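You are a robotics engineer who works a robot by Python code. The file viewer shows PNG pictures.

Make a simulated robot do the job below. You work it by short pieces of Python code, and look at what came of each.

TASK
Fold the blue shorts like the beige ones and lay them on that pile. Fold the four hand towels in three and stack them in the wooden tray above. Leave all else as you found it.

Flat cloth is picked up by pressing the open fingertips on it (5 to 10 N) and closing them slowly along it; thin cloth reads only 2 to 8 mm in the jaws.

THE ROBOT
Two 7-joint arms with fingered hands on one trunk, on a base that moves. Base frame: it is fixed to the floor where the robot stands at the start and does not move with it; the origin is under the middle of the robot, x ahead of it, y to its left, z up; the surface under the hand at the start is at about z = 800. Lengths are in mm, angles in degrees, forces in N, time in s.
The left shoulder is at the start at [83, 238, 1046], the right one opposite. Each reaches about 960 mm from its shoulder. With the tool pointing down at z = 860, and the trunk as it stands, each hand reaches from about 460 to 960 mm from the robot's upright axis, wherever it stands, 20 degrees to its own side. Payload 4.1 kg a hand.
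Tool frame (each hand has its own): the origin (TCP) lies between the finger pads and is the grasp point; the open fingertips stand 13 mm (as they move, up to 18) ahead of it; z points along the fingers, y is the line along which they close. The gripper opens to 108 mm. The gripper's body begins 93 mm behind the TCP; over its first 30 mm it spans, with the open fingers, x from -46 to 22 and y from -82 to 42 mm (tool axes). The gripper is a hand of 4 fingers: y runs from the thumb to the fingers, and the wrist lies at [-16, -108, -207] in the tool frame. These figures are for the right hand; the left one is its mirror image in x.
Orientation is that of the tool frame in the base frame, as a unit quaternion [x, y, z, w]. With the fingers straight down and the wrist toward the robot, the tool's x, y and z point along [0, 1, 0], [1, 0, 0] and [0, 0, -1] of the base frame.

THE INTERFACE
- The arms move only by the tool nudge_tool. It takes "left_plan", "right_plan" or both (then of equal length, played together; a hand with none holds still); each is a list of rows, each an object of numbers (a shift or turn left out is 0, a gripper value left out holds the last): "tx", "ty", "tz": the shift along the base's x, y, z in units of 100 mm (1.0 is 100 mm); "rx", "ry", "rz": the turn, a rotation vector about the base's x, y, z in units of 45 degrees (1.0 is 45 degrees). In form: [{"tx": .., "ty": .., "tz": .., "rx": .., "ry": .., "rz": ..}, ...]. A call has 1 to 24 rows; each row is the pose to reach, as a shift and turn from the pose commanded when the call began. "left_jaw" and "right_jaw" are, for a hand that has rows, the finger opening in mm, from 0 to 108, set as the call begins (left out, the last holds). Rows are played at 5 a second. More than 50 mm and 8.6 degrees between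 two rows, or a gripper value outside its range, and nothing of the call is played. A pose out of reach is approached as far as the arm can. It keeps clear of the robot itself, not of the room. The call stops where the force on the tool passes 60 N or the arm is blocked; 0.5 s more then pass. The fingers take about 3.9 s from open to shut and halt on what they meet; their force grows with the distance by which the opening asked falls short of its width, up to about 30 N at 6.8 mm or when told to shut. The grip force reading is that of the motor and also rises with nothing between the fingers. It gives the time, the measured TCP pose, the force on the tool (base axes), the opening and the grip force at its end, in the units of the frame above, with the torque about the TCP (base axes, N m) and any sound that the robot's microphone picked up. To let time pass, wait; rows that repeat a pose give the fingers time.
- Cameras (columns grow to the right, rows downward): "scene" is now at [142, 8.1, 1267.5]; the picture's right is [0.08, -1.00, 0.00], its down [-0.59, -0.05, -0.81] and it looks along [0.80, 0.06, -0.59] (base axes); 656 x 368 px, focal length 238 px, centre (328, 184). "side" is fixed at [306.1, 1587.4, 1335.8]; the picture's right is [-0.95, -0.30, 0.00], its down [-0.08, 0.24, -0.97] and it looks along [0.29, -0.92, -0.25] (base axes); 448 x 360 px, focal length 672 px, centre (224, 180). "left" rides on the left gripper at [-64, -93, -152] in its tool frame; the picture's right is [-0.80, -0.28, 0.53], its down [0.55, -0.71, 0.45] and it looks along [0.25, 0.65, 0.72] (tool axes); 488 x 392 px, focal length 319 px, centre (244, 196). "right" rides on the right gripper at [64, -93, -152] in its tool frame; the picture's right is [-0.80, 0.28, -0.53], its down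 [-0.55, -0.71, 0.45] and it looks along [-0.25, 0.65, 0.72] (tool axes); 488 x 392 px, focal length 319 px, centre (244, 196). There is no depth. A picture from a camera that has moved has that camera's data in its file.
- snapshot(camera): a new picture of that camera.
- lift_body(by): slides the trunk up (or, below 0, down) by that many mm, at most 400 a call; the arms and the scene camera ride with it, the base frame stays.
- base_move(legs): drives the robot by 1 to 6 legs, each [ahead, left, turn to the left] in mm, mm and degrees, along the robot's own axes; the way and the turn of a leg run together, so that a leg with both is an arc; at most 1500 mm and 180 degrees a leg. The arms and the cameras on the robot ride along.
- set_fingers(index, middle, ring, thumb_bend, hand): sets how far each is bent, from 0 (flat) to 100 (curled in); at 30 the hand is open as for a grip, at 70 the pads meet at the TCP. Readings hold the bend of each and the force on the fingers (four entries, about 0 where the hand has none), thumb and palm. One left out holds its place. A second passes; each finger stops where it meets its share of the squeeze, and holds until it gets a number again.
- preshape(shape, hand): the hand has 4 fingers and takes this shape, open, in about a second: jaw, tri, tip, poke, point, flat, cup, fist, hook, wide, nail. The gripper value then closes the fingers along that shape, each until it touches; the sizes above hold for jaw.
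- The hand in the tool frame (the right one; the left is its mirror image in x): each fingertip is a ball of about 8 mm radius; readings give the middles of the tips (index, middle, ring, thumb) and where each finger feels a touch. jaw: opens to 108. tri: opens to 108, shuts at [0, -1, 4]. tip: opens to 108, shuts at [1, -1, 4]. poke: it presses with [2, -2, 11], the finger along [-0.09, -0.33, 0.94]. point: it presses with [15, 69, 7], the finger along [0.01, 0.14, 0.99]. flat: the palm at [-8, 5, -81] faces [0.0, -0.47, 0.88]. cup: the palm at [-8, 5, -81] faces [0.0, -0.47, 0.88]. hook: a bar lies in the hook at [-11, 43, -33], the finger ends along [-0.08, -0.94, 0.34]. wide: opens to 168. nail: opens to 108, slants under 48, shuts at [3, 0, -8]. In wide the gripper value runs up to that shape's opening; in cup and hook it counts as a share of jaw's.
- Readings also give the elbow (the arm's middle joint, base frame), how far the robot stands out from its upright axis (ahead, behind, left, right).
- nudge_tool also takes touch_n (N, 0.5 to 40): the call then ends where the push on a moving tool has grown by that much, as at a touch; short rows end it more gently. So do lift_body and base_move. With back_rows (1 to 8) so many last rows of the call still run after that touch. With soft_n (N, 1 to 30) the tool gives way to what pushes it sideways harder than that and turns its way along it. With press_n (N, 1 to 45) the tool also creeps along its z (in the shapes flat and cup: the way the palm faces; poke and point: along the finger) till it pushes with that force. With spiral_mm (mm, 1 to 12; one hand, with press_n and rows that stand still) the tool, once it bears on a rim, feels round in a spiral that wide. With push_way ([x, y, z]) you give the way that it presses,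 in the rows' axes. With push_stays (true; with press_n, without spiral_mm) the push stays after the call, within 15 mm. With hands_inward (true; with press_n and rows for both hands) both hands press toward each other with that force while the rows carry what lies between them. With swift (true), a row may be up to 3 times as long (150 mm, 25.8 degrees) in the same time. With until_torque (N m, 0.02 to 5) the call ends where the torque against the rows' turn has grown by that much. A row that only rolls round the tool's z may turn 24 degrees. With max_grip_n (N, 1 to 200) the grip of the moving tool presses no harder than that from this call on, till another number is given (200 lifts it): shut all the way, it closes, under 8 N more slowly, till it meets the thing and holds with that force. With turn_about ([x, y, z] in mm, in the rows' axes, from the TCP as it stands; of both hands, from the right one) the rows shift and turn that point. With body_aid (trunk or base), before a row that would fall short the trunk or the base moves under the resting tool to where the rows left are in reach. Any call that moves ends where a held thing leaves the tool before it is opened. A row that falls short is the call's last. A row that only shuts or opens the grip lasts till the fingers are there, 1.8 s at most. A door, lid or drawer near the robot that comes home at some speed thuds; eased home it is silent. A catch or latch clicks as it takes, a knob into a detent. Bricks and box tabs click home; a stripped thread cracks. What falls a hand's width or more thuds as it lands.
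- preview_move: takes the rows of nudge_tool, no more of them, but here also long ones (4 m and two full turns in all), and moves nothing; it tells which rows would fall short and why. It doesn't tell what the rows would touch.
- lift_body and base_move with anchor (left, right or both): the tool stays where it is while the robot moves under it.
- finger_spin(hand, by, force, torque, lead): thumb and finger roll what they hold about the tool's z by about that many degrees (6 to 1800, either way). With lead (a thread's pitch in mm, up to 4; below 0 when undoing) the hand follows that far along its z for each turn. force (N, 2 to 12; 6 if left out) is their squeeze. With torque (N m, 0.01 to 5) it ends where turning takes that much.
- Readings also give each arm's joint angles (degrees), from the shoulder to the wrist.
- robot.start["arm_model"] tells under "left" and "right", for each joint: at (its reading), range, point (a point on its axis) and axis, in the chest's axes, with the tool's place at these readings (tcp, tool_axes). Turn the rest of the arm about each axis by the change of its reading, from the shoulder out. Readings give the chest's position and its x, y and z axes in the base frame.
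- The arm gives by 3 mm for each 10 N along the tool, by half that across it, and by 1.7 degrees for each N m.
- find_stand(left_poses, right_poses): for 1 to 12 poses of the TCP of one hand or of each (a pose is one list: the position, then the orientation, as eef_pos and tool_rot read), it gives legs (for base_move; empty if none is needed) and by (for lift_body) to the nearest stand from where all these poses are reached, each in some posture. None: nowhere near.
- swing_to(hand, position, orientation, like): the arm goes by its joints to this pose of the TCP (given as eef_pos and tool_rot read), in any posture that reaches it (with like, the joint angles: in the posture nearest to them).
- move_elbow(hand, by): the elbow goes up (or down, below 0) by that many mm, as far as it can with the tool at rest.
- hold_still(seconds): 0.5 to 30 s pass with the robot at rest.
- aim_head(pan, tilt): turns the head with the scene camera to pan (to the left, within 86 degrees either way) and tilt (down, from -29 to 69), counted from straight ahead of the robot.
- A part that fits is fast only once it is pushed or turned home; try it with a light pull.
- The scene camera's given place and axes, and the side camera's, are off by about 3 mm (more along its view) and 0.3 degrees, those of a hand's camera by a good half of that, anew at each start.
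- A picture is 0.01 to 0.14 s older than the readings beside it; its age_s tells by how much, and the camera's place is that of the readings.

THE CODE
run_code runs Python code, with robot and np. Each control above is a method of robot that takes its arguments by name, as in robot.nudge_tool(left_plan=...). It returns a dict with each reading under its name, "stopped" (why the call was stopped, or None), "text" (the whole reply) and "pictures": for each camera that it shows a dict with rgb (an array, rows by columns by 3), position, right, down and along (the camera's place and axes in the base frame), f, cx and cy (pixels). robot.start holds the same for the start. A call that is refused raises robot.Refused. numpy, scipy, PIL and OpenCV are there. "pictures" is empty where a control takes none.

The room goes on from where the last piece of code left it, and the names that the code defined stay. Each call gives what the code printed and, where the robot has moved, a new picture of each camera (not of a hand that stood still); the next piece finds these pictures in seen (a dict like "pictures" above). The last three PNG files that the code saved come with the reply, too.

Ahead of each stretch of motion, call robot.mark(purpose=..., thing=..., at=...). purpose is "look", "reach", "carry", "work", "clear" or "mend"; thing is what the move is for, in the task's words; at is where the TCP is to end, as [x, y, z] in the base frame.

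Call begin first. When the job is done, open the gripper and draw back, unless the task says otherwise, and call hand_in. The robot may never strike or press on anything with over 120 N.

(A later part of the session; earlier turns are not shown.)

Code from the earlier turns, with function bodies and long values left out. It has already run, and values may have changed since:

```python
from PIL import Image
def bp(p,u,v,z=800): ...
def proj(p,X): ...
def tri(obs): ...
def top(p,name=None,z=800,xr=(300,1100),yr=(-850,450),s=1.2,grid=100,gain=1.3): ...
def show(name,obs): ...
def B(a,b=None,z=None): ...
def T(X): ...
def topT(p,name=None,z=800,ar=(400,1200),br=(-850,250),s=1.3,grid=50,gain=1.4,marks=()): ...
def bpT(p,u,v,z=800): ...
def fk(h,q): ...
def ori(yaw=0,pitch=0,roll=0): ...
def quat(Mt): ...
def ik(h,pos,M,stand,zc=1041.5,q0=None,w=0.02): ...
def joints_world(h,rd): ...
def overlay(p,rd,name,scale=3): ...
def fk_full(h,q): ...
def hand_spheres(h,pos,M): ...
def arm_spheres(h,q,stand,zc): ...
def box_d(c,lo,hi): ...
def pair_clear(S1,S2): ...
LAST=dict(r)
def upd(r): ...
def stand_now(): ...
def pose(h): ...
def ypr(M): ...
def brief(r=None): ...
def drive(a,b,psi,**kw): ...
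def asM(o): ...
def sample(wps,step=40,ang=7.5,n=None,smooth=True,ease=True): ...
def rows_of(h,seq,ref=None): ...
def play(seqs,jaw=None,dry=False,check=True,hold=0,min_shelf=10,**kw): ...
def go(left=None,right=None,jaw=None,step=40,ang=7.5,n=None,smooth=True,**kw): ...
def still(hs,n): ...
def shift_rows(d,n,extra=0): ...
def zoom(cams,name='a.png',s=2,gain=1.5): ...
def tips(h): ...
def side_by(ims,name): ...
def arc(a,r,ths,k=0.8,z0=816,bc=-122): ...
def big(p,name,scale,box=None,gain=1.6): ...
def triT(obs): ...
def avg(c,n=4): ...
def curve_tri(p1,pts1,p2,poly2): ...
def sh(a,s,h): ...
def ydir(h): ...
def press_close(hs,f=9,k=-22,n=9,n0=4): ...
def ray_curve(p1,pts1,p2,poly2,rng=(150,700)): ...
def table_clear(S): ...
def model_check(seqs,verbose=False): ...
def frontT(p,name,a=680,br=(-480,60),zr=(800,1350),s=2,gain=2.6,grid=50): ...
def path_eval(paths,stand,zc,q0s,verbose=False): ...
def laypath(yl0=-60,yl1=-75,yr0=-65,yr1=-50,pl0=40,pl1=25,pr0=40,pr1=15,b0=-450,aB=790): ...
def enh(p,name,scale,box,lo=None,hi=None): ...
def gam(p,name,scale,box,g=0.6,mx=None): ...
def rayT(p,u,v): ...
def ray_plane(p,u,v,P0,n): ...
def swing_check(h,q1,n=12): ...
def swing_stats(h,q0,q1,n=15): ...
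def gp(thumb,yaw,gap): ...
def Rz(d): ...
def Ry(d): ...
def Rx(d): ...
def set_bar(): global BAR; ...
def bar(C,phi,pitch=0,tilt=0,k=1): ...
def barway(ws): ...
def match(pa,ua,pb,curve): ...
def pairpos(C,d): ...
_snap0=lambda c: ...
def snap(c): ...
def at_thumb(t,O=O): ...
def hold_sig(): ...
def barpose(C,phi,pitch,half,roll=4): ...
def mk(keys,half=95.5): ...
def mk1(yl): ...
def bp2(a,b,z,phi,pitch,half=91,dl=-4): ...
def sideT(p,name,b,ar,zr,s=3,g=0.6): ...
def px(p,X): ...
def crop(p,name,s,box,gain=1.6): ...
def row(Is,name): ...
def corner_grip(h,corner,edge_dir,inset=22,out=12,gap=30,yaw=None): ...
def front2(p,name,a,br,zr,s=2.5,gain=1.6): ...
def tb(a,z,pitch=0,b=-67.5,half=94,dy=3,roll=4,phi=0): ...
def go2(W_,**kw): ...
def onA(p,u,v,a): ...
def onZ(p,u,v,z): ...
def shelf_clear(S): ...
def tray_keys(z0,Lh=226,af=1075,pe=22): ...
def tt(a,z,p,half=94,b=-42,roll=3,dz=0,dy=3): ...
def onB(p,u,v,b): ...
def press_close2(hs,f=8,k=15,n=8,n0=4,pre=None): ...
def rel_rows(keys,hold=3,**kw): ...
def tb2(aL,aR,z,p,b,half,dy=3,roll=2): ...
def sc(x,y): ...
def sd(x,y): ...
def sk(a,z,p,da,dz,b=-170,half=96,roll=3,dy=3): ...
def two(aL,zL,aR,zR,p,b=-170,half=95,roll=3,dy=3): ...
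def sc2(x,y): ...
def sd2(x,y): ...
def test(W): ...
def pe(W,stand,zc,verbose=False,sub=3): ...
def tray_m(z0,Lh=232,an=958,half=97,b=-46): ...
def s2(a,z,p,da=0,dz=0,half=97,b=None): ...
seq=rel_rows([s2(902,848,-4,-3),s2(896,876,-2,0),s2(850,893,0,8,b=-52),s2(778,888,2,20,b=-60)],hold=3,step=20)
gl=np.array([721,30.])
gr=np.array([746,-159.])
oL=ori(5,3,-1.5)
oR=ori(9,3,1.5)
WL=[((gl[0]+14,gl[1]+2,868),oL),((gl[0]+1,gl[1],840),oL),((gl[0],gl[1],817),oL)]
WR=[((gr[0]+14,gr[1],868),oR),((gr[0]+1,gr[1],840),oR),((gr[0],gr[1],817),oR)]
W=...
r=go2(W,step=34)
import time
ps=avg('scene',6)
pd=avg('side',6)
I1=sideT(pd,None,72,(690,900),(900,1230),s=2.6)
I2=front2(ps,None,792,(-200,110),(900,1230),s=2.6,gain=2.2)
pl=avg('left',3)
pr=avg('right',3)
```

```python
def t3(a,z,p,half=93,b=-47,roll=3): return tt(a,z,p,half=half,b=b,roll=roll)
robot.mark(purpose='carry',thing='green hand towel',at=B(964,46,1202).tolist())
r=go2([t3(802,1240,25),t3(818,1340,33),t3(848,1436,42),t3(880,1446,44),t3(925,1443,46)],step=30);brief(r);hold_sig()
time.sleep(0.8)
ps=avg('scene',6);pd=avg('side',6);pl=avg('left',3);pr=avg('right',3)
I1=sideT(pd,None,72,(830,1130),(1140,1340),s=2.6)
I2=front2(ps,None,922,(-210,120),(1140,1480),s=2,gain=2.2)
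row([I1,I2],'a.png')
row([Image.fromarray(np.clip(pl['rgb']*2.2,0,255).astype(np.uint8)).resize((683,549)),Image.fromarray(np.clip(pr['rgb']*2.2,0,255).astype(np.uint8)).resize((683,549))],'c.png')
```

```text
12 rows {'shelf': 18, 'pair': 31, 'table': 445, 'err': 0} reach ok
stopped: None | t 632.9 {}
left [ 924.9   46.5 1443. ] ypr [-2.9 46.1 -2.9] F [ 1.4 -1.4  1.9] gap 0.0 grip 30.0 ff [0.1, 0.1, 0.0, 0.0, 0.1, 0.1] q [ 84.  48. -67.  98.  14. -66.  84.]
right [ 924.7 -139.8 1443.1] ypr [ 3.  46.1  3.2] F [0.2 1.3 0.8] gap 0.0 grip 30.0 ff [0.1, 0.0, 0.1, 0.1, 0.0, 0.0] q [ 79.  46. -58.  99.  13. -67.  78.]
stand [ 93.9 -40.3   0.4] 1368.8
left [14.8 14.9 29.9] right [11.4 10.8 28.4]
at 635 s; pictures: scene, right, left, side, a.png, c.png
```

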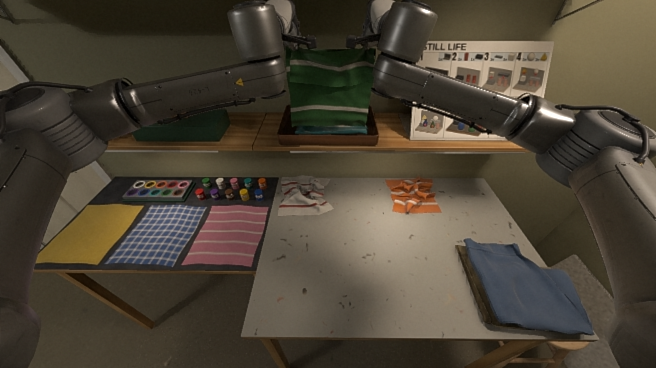

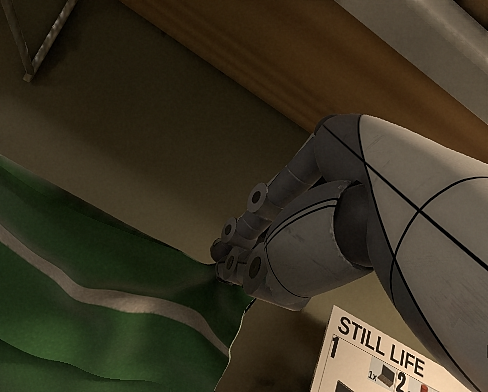

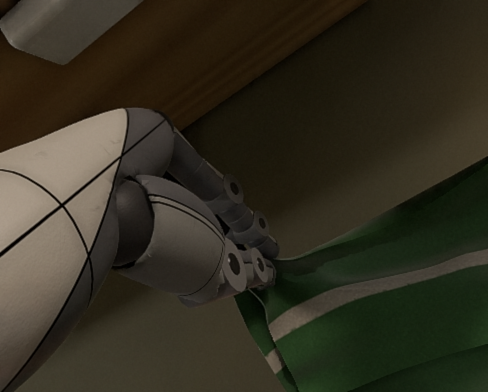

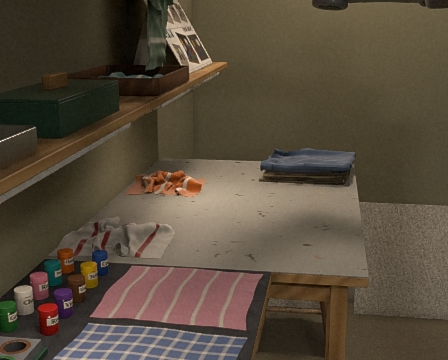

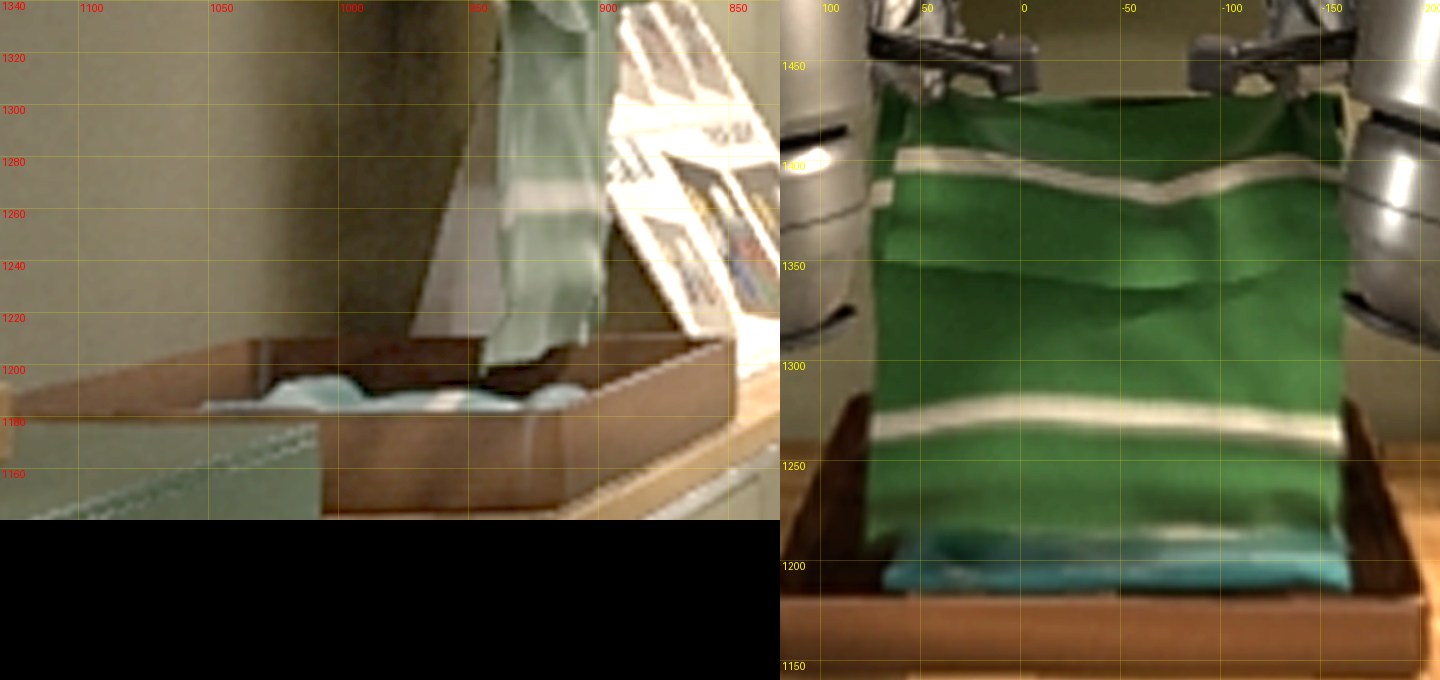

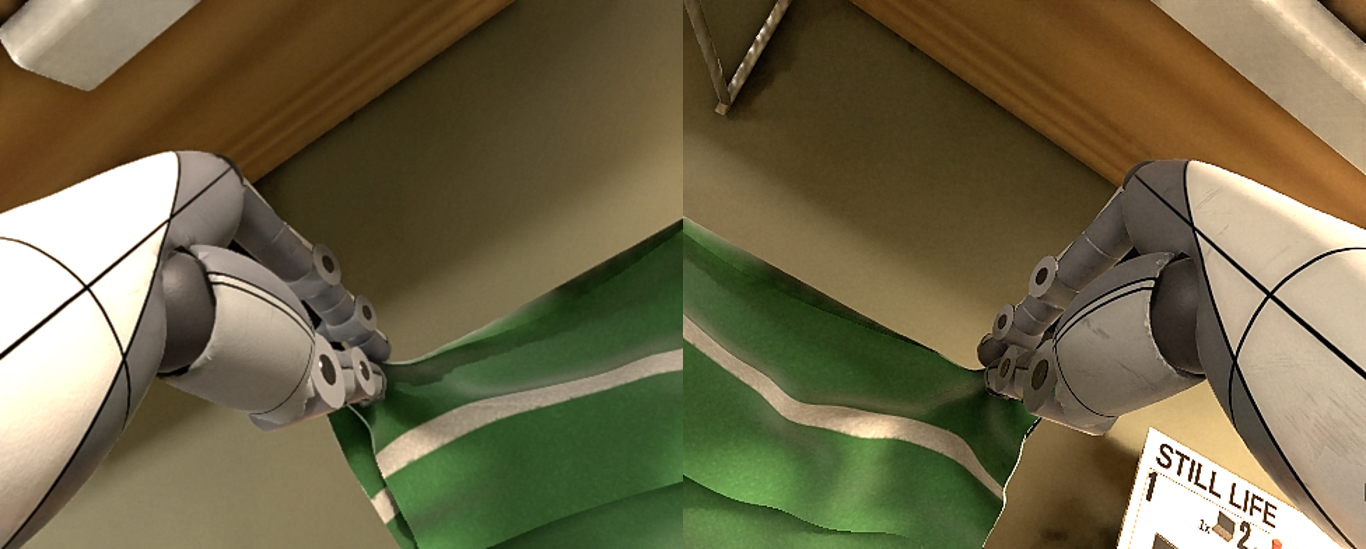

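```python
robot.mark(purpose='work',thing='green hand towel',at=B(1077,42,1292).tolist())
bt=-51
r=go2([t3(940,1425,46,b=-50),t3(965,1407,46,b=bt),t3(1000,1372,45,b=bt),t3(1045,1326,42,b=bt),t3(1077,1293,39,b=bt)],step=20);brief(r);hold_sig()
ps=avg('scene',6);pd=avg('side',6);pl=avg('left',3);pr=avg('right',3)
I1=sideT(pd,None,72,(880,1140),(1150,1330),s=2.8)
I2=topT(ps,None,z=1178,ar=(880,1140),br=(-210,120),s=2,gain=2.2,grid=20)
row([I1,I2],'a.png')
row([Image.fromarray(np.clip(pl['rgb']*2.2,0,255).astype(np.uint8)).resize((683,549)),Image.fromarray(np.clip(pr['rgb']*2.2,0,255).astype(np.uint8)).resize((683,549))],'c.png')
crop(ps,'b.png',9,(265,60,395,150),2.2)
```

```text
11 rows {'shelf': 43, 'pair': 31, 'table': 469, 'err': 0} reach ok
stopped: None | t 638.9 {}
left [1077.9   41.3 1292.5] ypr [-2.8 39.1 -3.2] F [ 1.8 -1.4  1.4] gap 0.0 grip 30.0 ff [0.0, 0.0, 0.0, 0.1, 0.1, 0.0] q [ 81.  28. -72.  53.  14. -37.  81.]
right [1077.7 -143.7 1292.4] ypr [ 2.8 39.1  3.2] F [1.  2.4 1.1] gap 0.0 grip 30.0 ff [0.0, 0.0, 0.0, 0.1, 0.0, 0.1] q [ 78.  29. -65.  54.  12. -38.  76.]
stand [ 93.9 -40.3   0.4] 1367.8
left [14.8 14.9 29.9] right [11.5 11.7 29. ]
at 639 s; pictures: scene, right, left, side, a.png, c.png, b.png
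```

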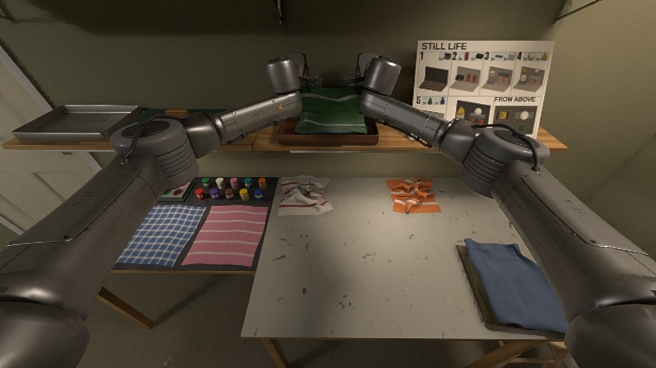

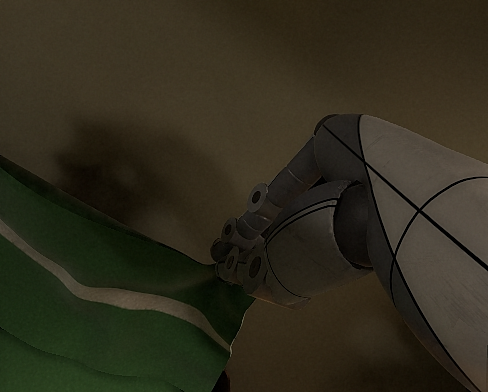

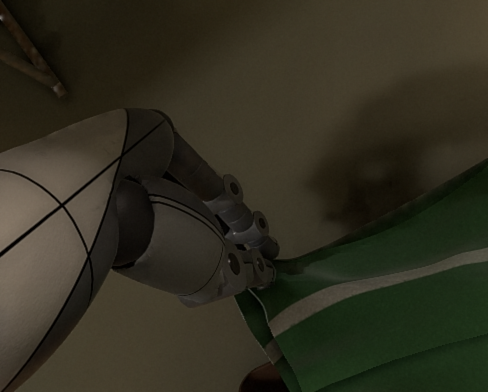

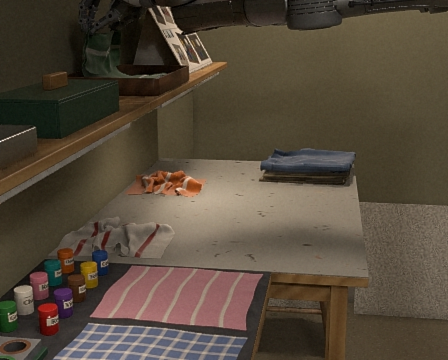

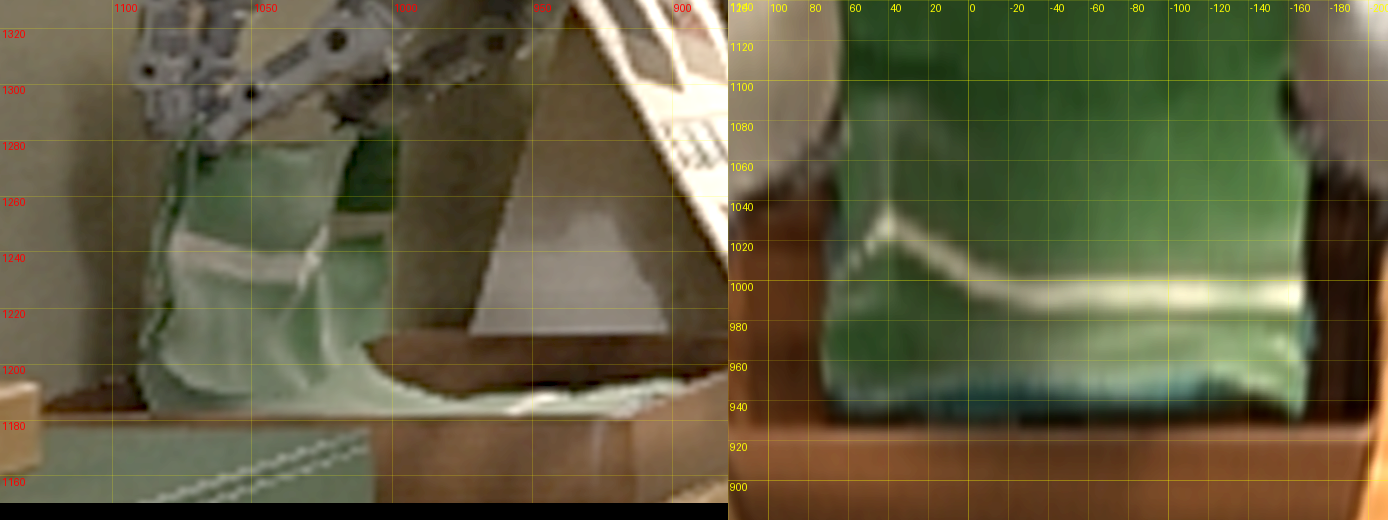

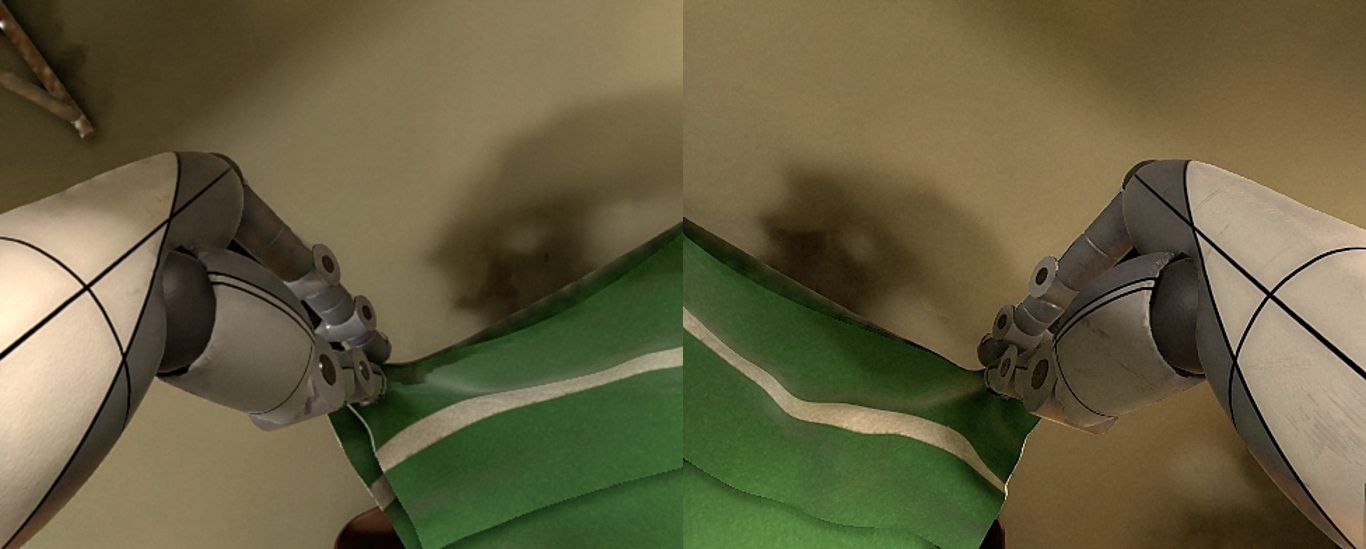

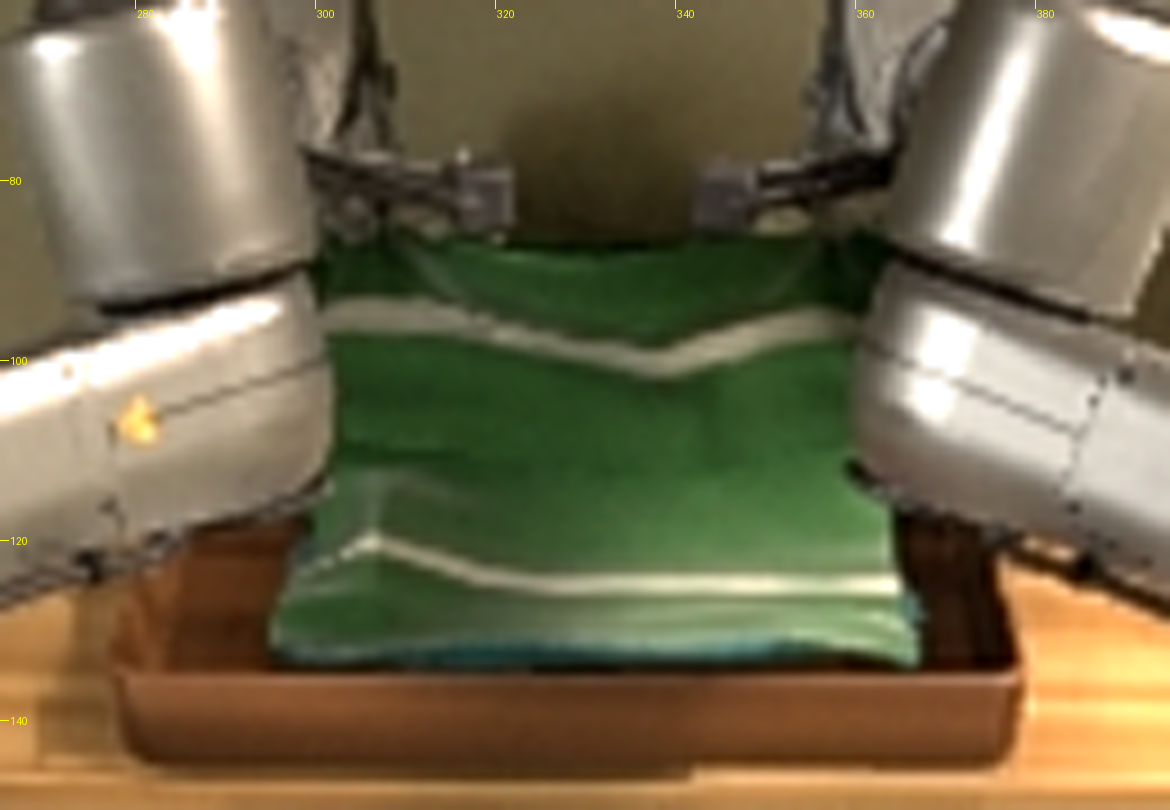

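```python
robot.mark(purpose='work',thing='green hand towel',at=B(957,42,1201).tolist())
r=go2([t3(1058,1277,36,b=bt),t3(1015,1243,30,b=bt),t3(976,1213,23,b=bt,half=94),t3(958,1202,20,b=bt,half=94,roll=2)],step=18,min_shelf=5);brief(r);hold_sig()
ps=avg('scene',6);pd=avg('side',6);pl=avg('left',3);pr=avg('right',3)
sideT(pd,'b.png',72,(880,1140),(1150,1290),s=4)
I1=topT(pl,None,z=1182,ar=(900,1140),br=(-210,120),s=2,gain=2.2,grid=20)
I2=topT(pr,None,z=1182,ar=(900,1140),br=(-210,120),s=2,gain=2.2,grid=20)
row([I1,I2],'a.png')
row([Image.fromarray(np.clip(pl['rgb']*2.2,0,255).astype(np.uint8)).resize((683,549)),Image.fromarray(np.clip(pr['rgb']*2.2,0,255).astype(np.uint8)).resize((683,549))],'c.png')
```

```text
9 rows {'shelf': 33, 'pair': 33, 'table': 453, 'err': 0} reach ok
stopped: None | t 641.6 {}
left [ 957.1   43.2 1201.7] ypr [-3.1 19.8 -1.8] F [ 0.8 -1.7  0.7] gap 0.0 grip 30.2 ff [0.0, 0.0, 0.1, 0.0, 0.0, 0.0] q [ 78.  39. -76.  84.  31. -57.  77.]
right [ 957.9 -145.9 1201. ] ypr [ 3.4 19.9  2.1] F [1.4 2.  2.4] gap 0.0 grip 30.4 ff [0.1, 0.0, 0.0, 0.0, 0.1, 0.0] q [ 72.  40. -67.  84.  29. -59.  71.]
stand [ 93.9 -40.3   0.4] 1368.2
left [14.8 14.9 29.9] right [ 9.8 10.5 28.9]
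at 642 s; pictures: scene, right, left, side, b.png, a.png, c.png
```

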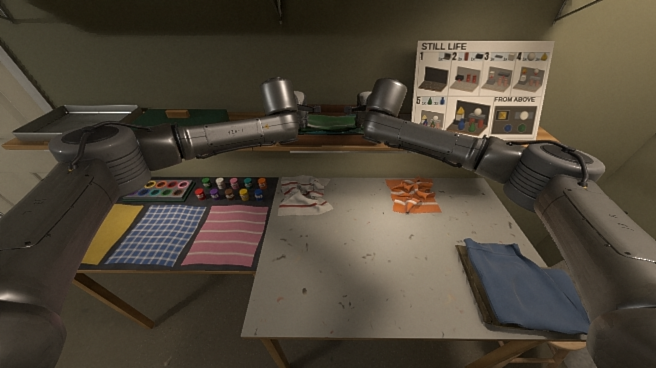

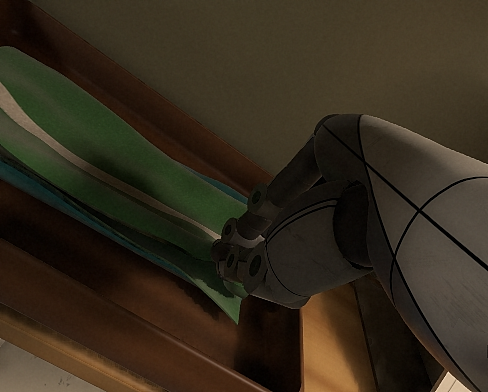

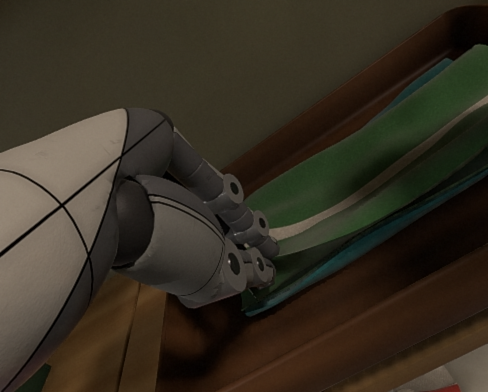

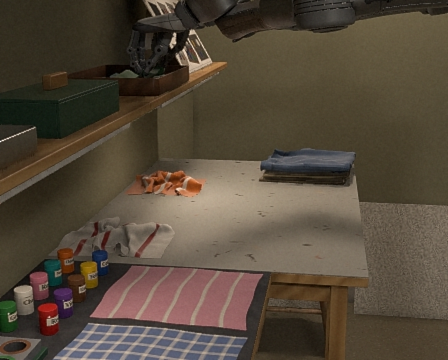

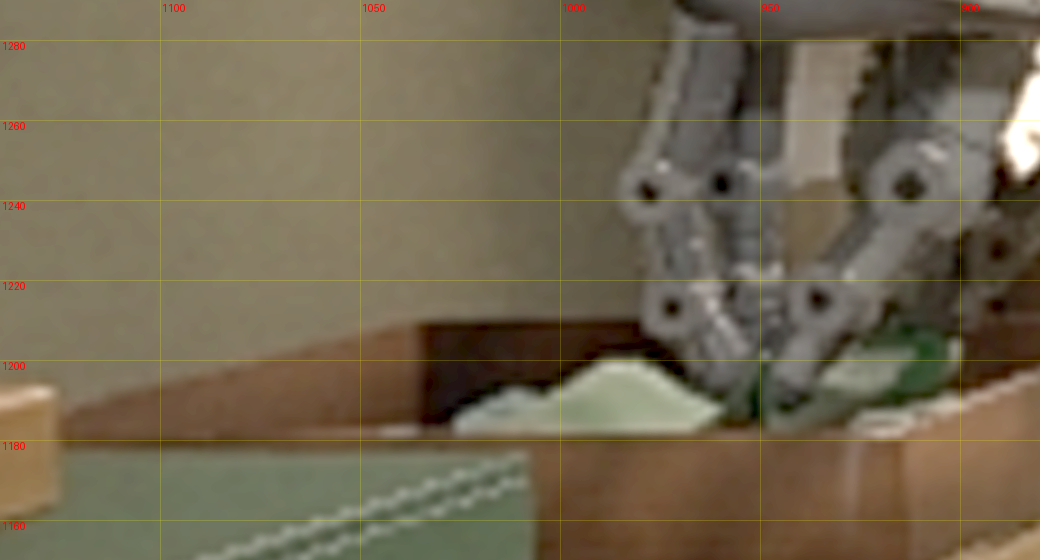

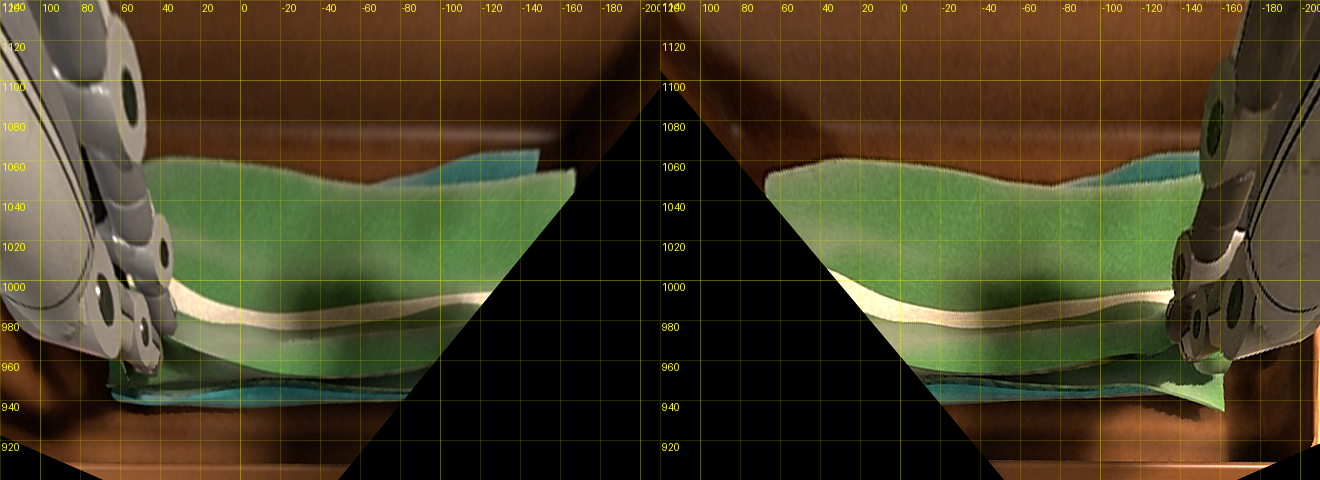

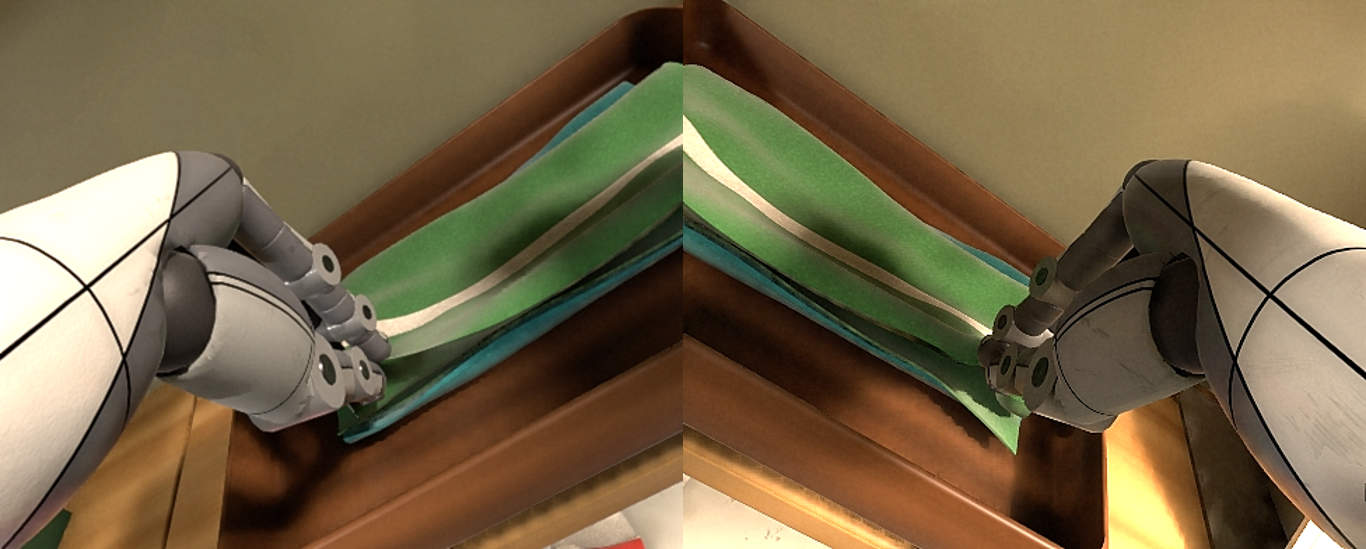

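```python
robot.mark(purpose='clear',thing='green hand towel',at=B(915,55,1285).tolist())
seq=rel_rows([t3(957,1210,20,b=bt,half=94,roll=2),t3(955,1235,18,b=bt,half=96),t3(940,1268,14,b=bt,half=102),t3(912,1290,11,b=bt,half=108)],hold=3,step=15)
r=play(seq,jaw=28,min_shelf=5);brief(r)
ps=avg('scene',6);pd=avg('side',6);pl=avg('left',3);pr=avg('right',3)
sideT(pd,'b.png',72,(880,1140),(1150,1290),s=4)
I1=topT(pl,None,z=1176,ar=(900,1140),br=(-210,120),s=2,gain=2.2,grid=20)
I2=topT(pr,None,z=1176,ar=(900,1140),br=(-210,120),s=2,gain=2.2,grid=20)
row([I1,I2],'a.png')
row([Image.fromarray(np.clip(pl['rgb']*2.2,0,255).astype(np.uint8)).resize((683,549)),Image.fromarray(np.clip(pr['rgb']*2.2,0,255).astype(np.uint8)).resize((683,549))],'c.png')
```

```text
11 rows {'shelf': 32, 'pair': 33, 'table': 454, 'err': 0} reach ok
stopped: None | t 645.7 {}
left [ 912.1   57.  1290.2] ypr [-3.  11.2 -3.2] F [ 1.4  0.3 -1.7] gap 27.9 grip 0.0 ff [0.1, 0.0, 0.0, 0.1, 0.0, 0.0] q [ 86.  46. -72.  92.  52. -67.  70.]
right [ 911.2 -158.9 1291.3] ypr [ 2.7 10.9  3. ] F [1.2 1.5 0.9] gap 26.2 grip 0.0 ff [0.0, 0.1, 0.0, 0.0, 0.0, 0.0] q [ 80.  46. -63.  92.  49. -72.  65.]
stand [ 93.9 -40.3   0.4] 1368.1
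at 646 s; pictures: scene, right, left, side, b.png, a.png, c.png
```

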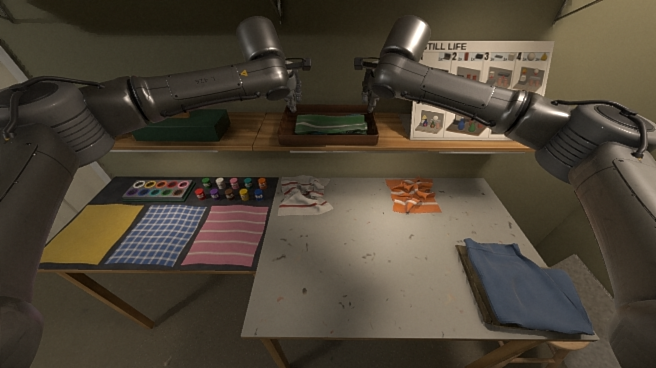

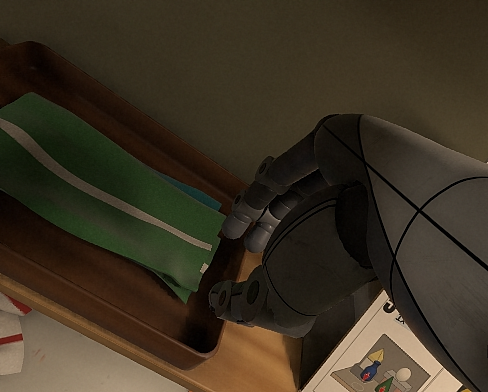

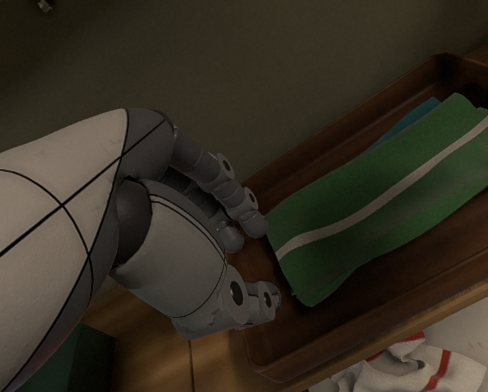

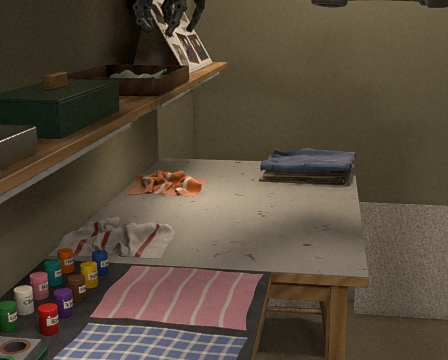

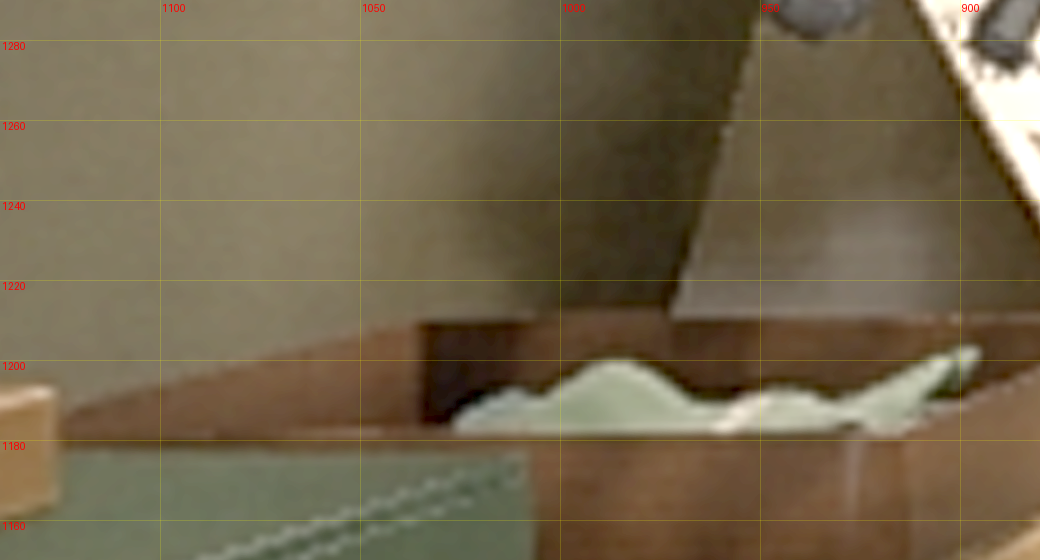

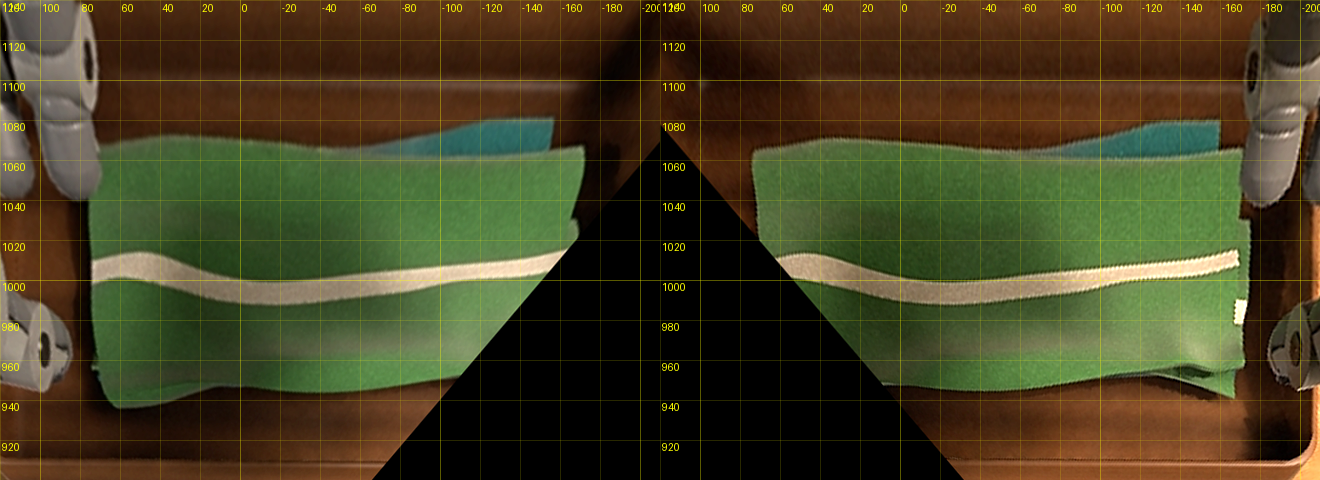

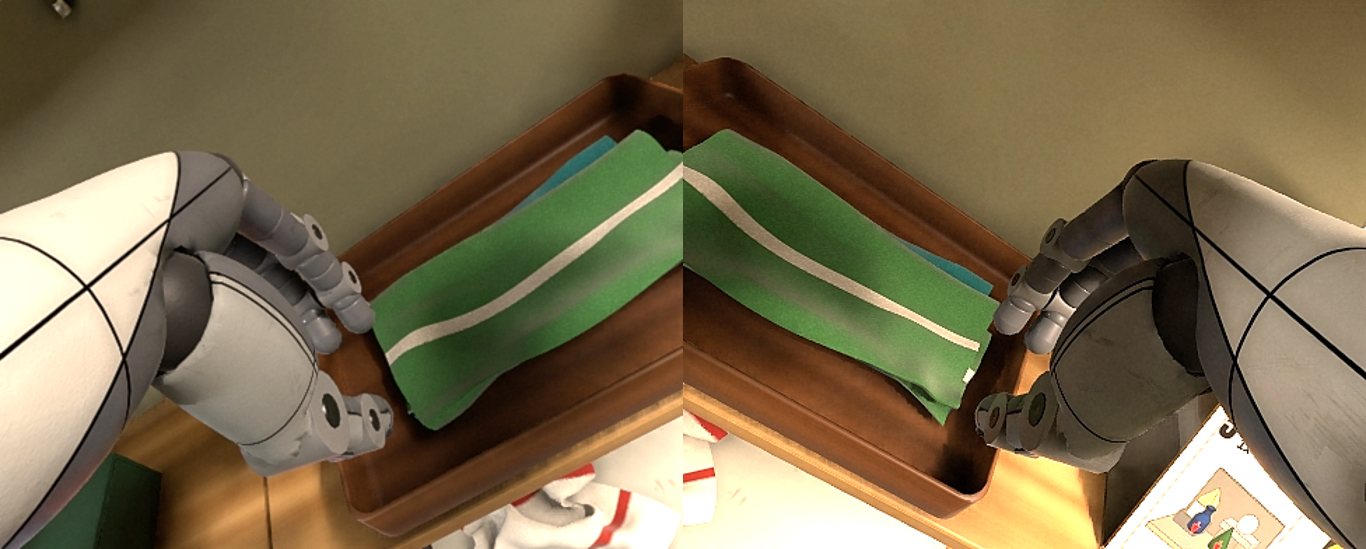

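```python
ps=avg('scene',12);pd=avg('side',8)
topT(ps,'a.png',z=802,ar=(860,1170),br=(-120,230),s=3,gain=1.8,grid=20)
topT(ps,'b.png',z=802,ar=(860,1170),br=(-600,-270),s=3,gain=1.5,grid=20)
crop(pd,'c.png',7,(40,160,215,270),1.7)
```

```text
at 646 s; pictures: a.png, b.png, c.png
```

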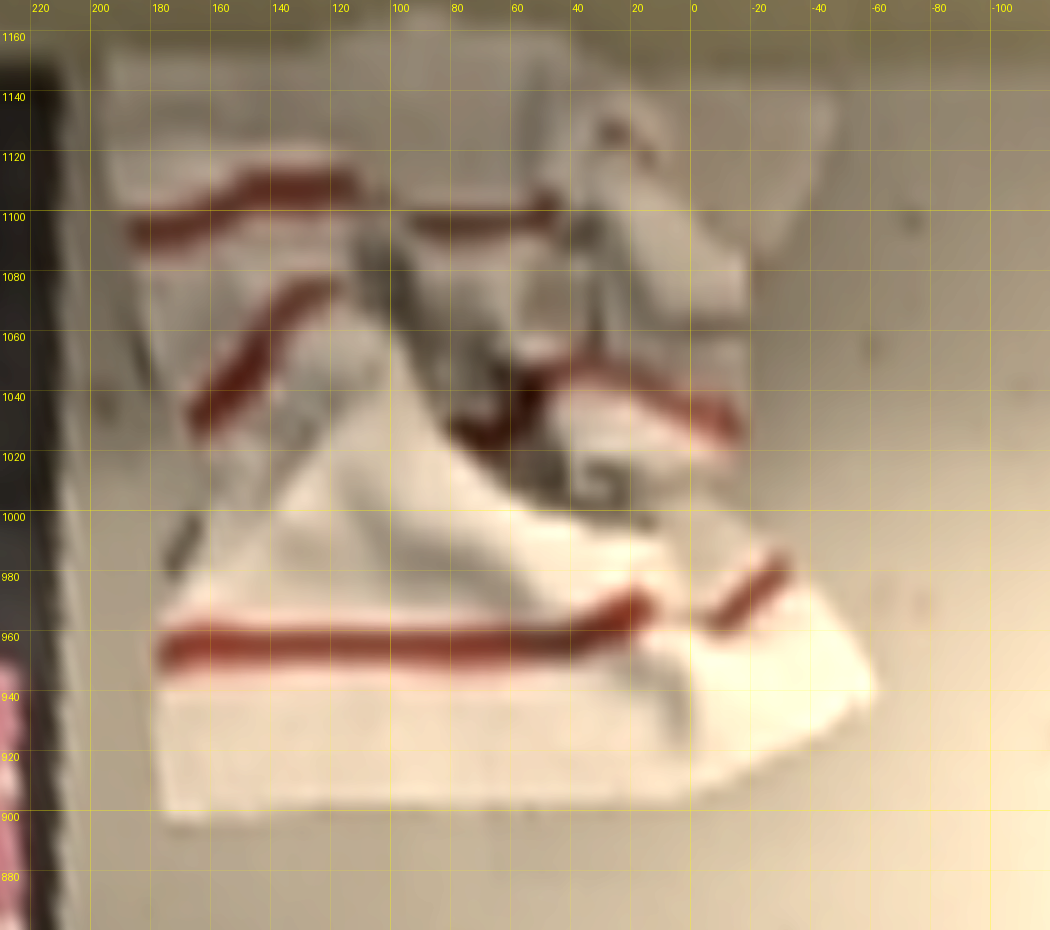

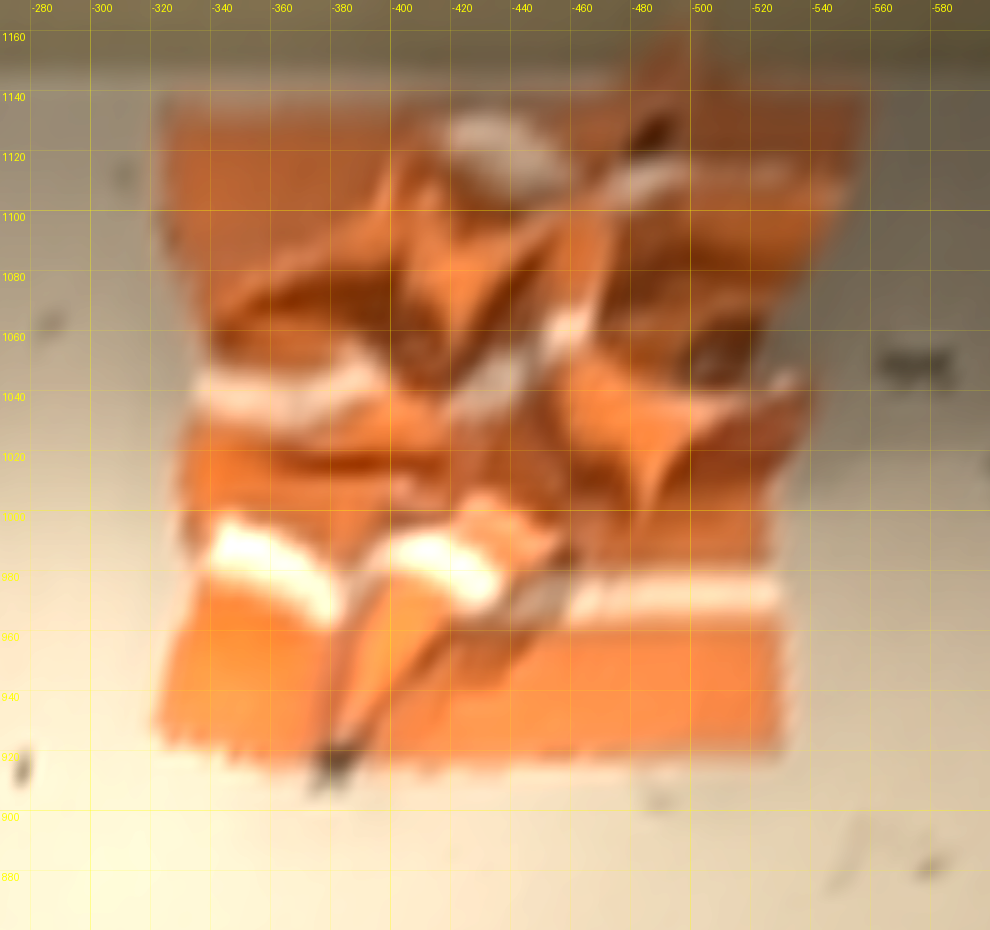

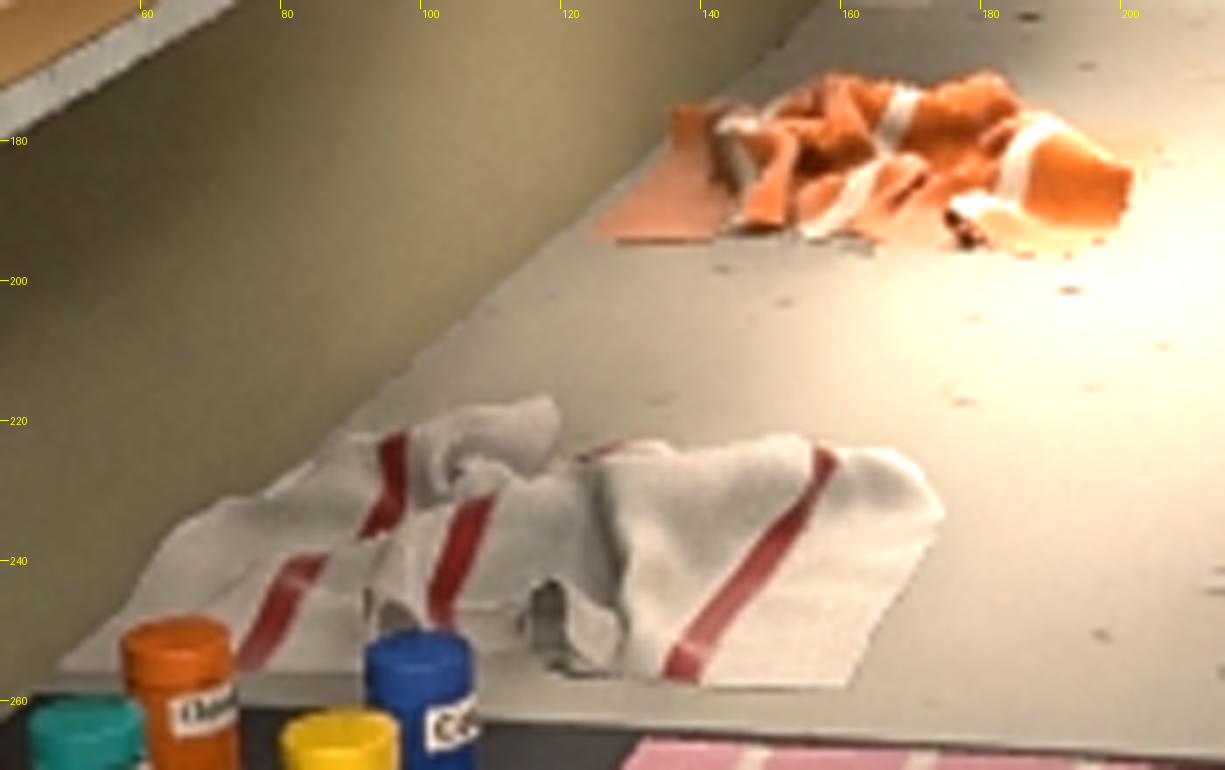

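```python
q0s={'left':[68,25,-86,60,45,-38,62],'right':[65,25,-81,60,41,-42,62]}
def hands(pl_,ol,pr_,or_): return ((np.array(pl_,float),ori(*ol)),(np.array(pr_,float),ori(*or_)))
for st_ in [(135,60,0),(135,30,0),(135,0,0),(150,20,0),(150,50,0)]:
  for zc_ in (1246,1215):
    W=[hands((932,150,845),(-1,3,-1.5),(957,-25,845),(23,3,1.5)),hands((951,150,814),(-1,3,-1.5),(975,-17,814),(23,3,1.5)),hands((945,150,840),(-1,3,-1.5),(965,-20,840),(20,3,1.5))]
    print(st_,zc_,pe(W,st_,zc_,sub=1),end=' | ')
    print(pe([tb(780,1020,2,b=62,half=97),tb(700,930,0,b=62,half=97),tb(630,825,0,b=62,half=97)],st_,zc_,sub=2))
q0s={'left':[84,48,-67,98,14,-66,84],'right':[79,46,-58,99,13,-67,78]}
def tray_w(z0,Lh=243,b=-51,half=93):
    K=[(818,z0+168,33),(848,z0+Lh+20,43),(925,z0+Lh+24,48),(940,z0+Lh+10,48),(965,z0+Lh-8,47),(1045,z0+154,42),(1077,z0+121,39),(1015,z0+71,30),(958,z0+30,20)]
    return [tt(*k,half=half,b=b) for k in K]
for st_ in [(135,60,0),(135,30,0),(135,0,0),(150,20,0)]:
    print(st_,pe(tray_w(1182),st_,1370,sub=2))
```

```text
(135, 60, 0) 1246 {'err': 0, 'jm': 45, 'body': 522, 'shelf': 26, 'pair': 40, 'table': 109} | {'err': 0, 'jm': 15, 'body': 315, 'shelf': 61, 'pair': 47, 'table': 122}
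(135, 60, 0) 1215 {'err': 0, 'jm': 48, 'body': 529, 'shelf': 26, 'pair': 40, 'table': 109} | {'err': 0, 'jm': 12, 'body': 314, 'shelf': 61, 'pair': 47, 'table': 122}
(135, 30, 0) 1246 {'err': 0, 'jm': 41, 'body': 523, 'shelf': 26, 'pair': 40, 'table': 109} | {'err': 0, 'jm': 14, 'body': 303, 'shelf': 61, 'pair': 47, 'table': 122}
(135, 30, 0) 1215 {'err': 0, 'jm': 45, 'body': 531, 'shelf': 26, 'pair': 40, 'table': 109} | {'err': 0, 'jm': 11, 'body': 304, 'shelf': 61, 'pair': 47, 'table': 122}
(135, 0, 0) 1246 {'err': 0, 'jm': 37, 'body': 512, 'shelf': 26, 'pair': 40, 'table': 109} | {'err': 0, 'jm': 14, 'body': 295, 'shelf': 61, 'pair': 47, 'table': 122}
(135, 0, 0) 1215 {'err': 0, 'jm': 41, 'body': 521, 'shelf': 26, 'pair': 40, 'table': 109} | {'err': 0, 'jm': 10, 'body': 296, 'shelf': 61, 'pair': 47, 'table': 122}
(150, 20, 0) 1246 {'err': 0, 'jm': 43, 'body': 520, 'shelf': 26, 'pair': 40, 'table': 109} | {'err': 0, 'jm': 12, 'body': 287, 'shelf': 61, 'pair': 47, 'table': 122}
(150, 20, 0) 1215 {'err': 0, 'jm': 46, 'body': 528, 'shelf': 26, 'pair': 40, 'table': 109} | {'err': 0, 'jm': 8, 'body': 290, 'shelf': 61, 'pair': 47, 'table': 122}
(150, 50, 0) 1246 {'err': 0, 'jm': 47, 'body': 523, 'shelf': 26, 'pair': 40, 'table': 109} | {'err': 0, 'jm': 13, 'body': 295, 'shelf': 61, 'pair': 47, 'table': 122}
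(150, 50, 0) 1215 {'err': 0, 'jm': 50, 'body': 529, 'shelf': 26, 'pair': 40, 'table': 109} | {'err': 0, 'jm': 10, 'body': 295, 'shelf': 61, 'pair': 47, 'table': 122}
(135, 60, 0) {'err': 0, 'jm': 16, 'body': 411, 'shelf': 14, 'pair': 30, 'table': 461}
(135, 30, 0) {'err': 0, 'jm': 16, 'body': 412, 'shelf': 14, 'pair': 30, 'table': 461}
(135, 0, 0) {'err': 0, 'jm': 17, 'body': 416, 'shelf': 14, 'pair': 30, 'table': 462}
(150, 20, 0) {'err': 0, 'jm': 14, 'body': 399, 'shelf': 14, 'pair': 30, 'table': 461}
at 646 s; pictures: none, as the robot has not moved
```

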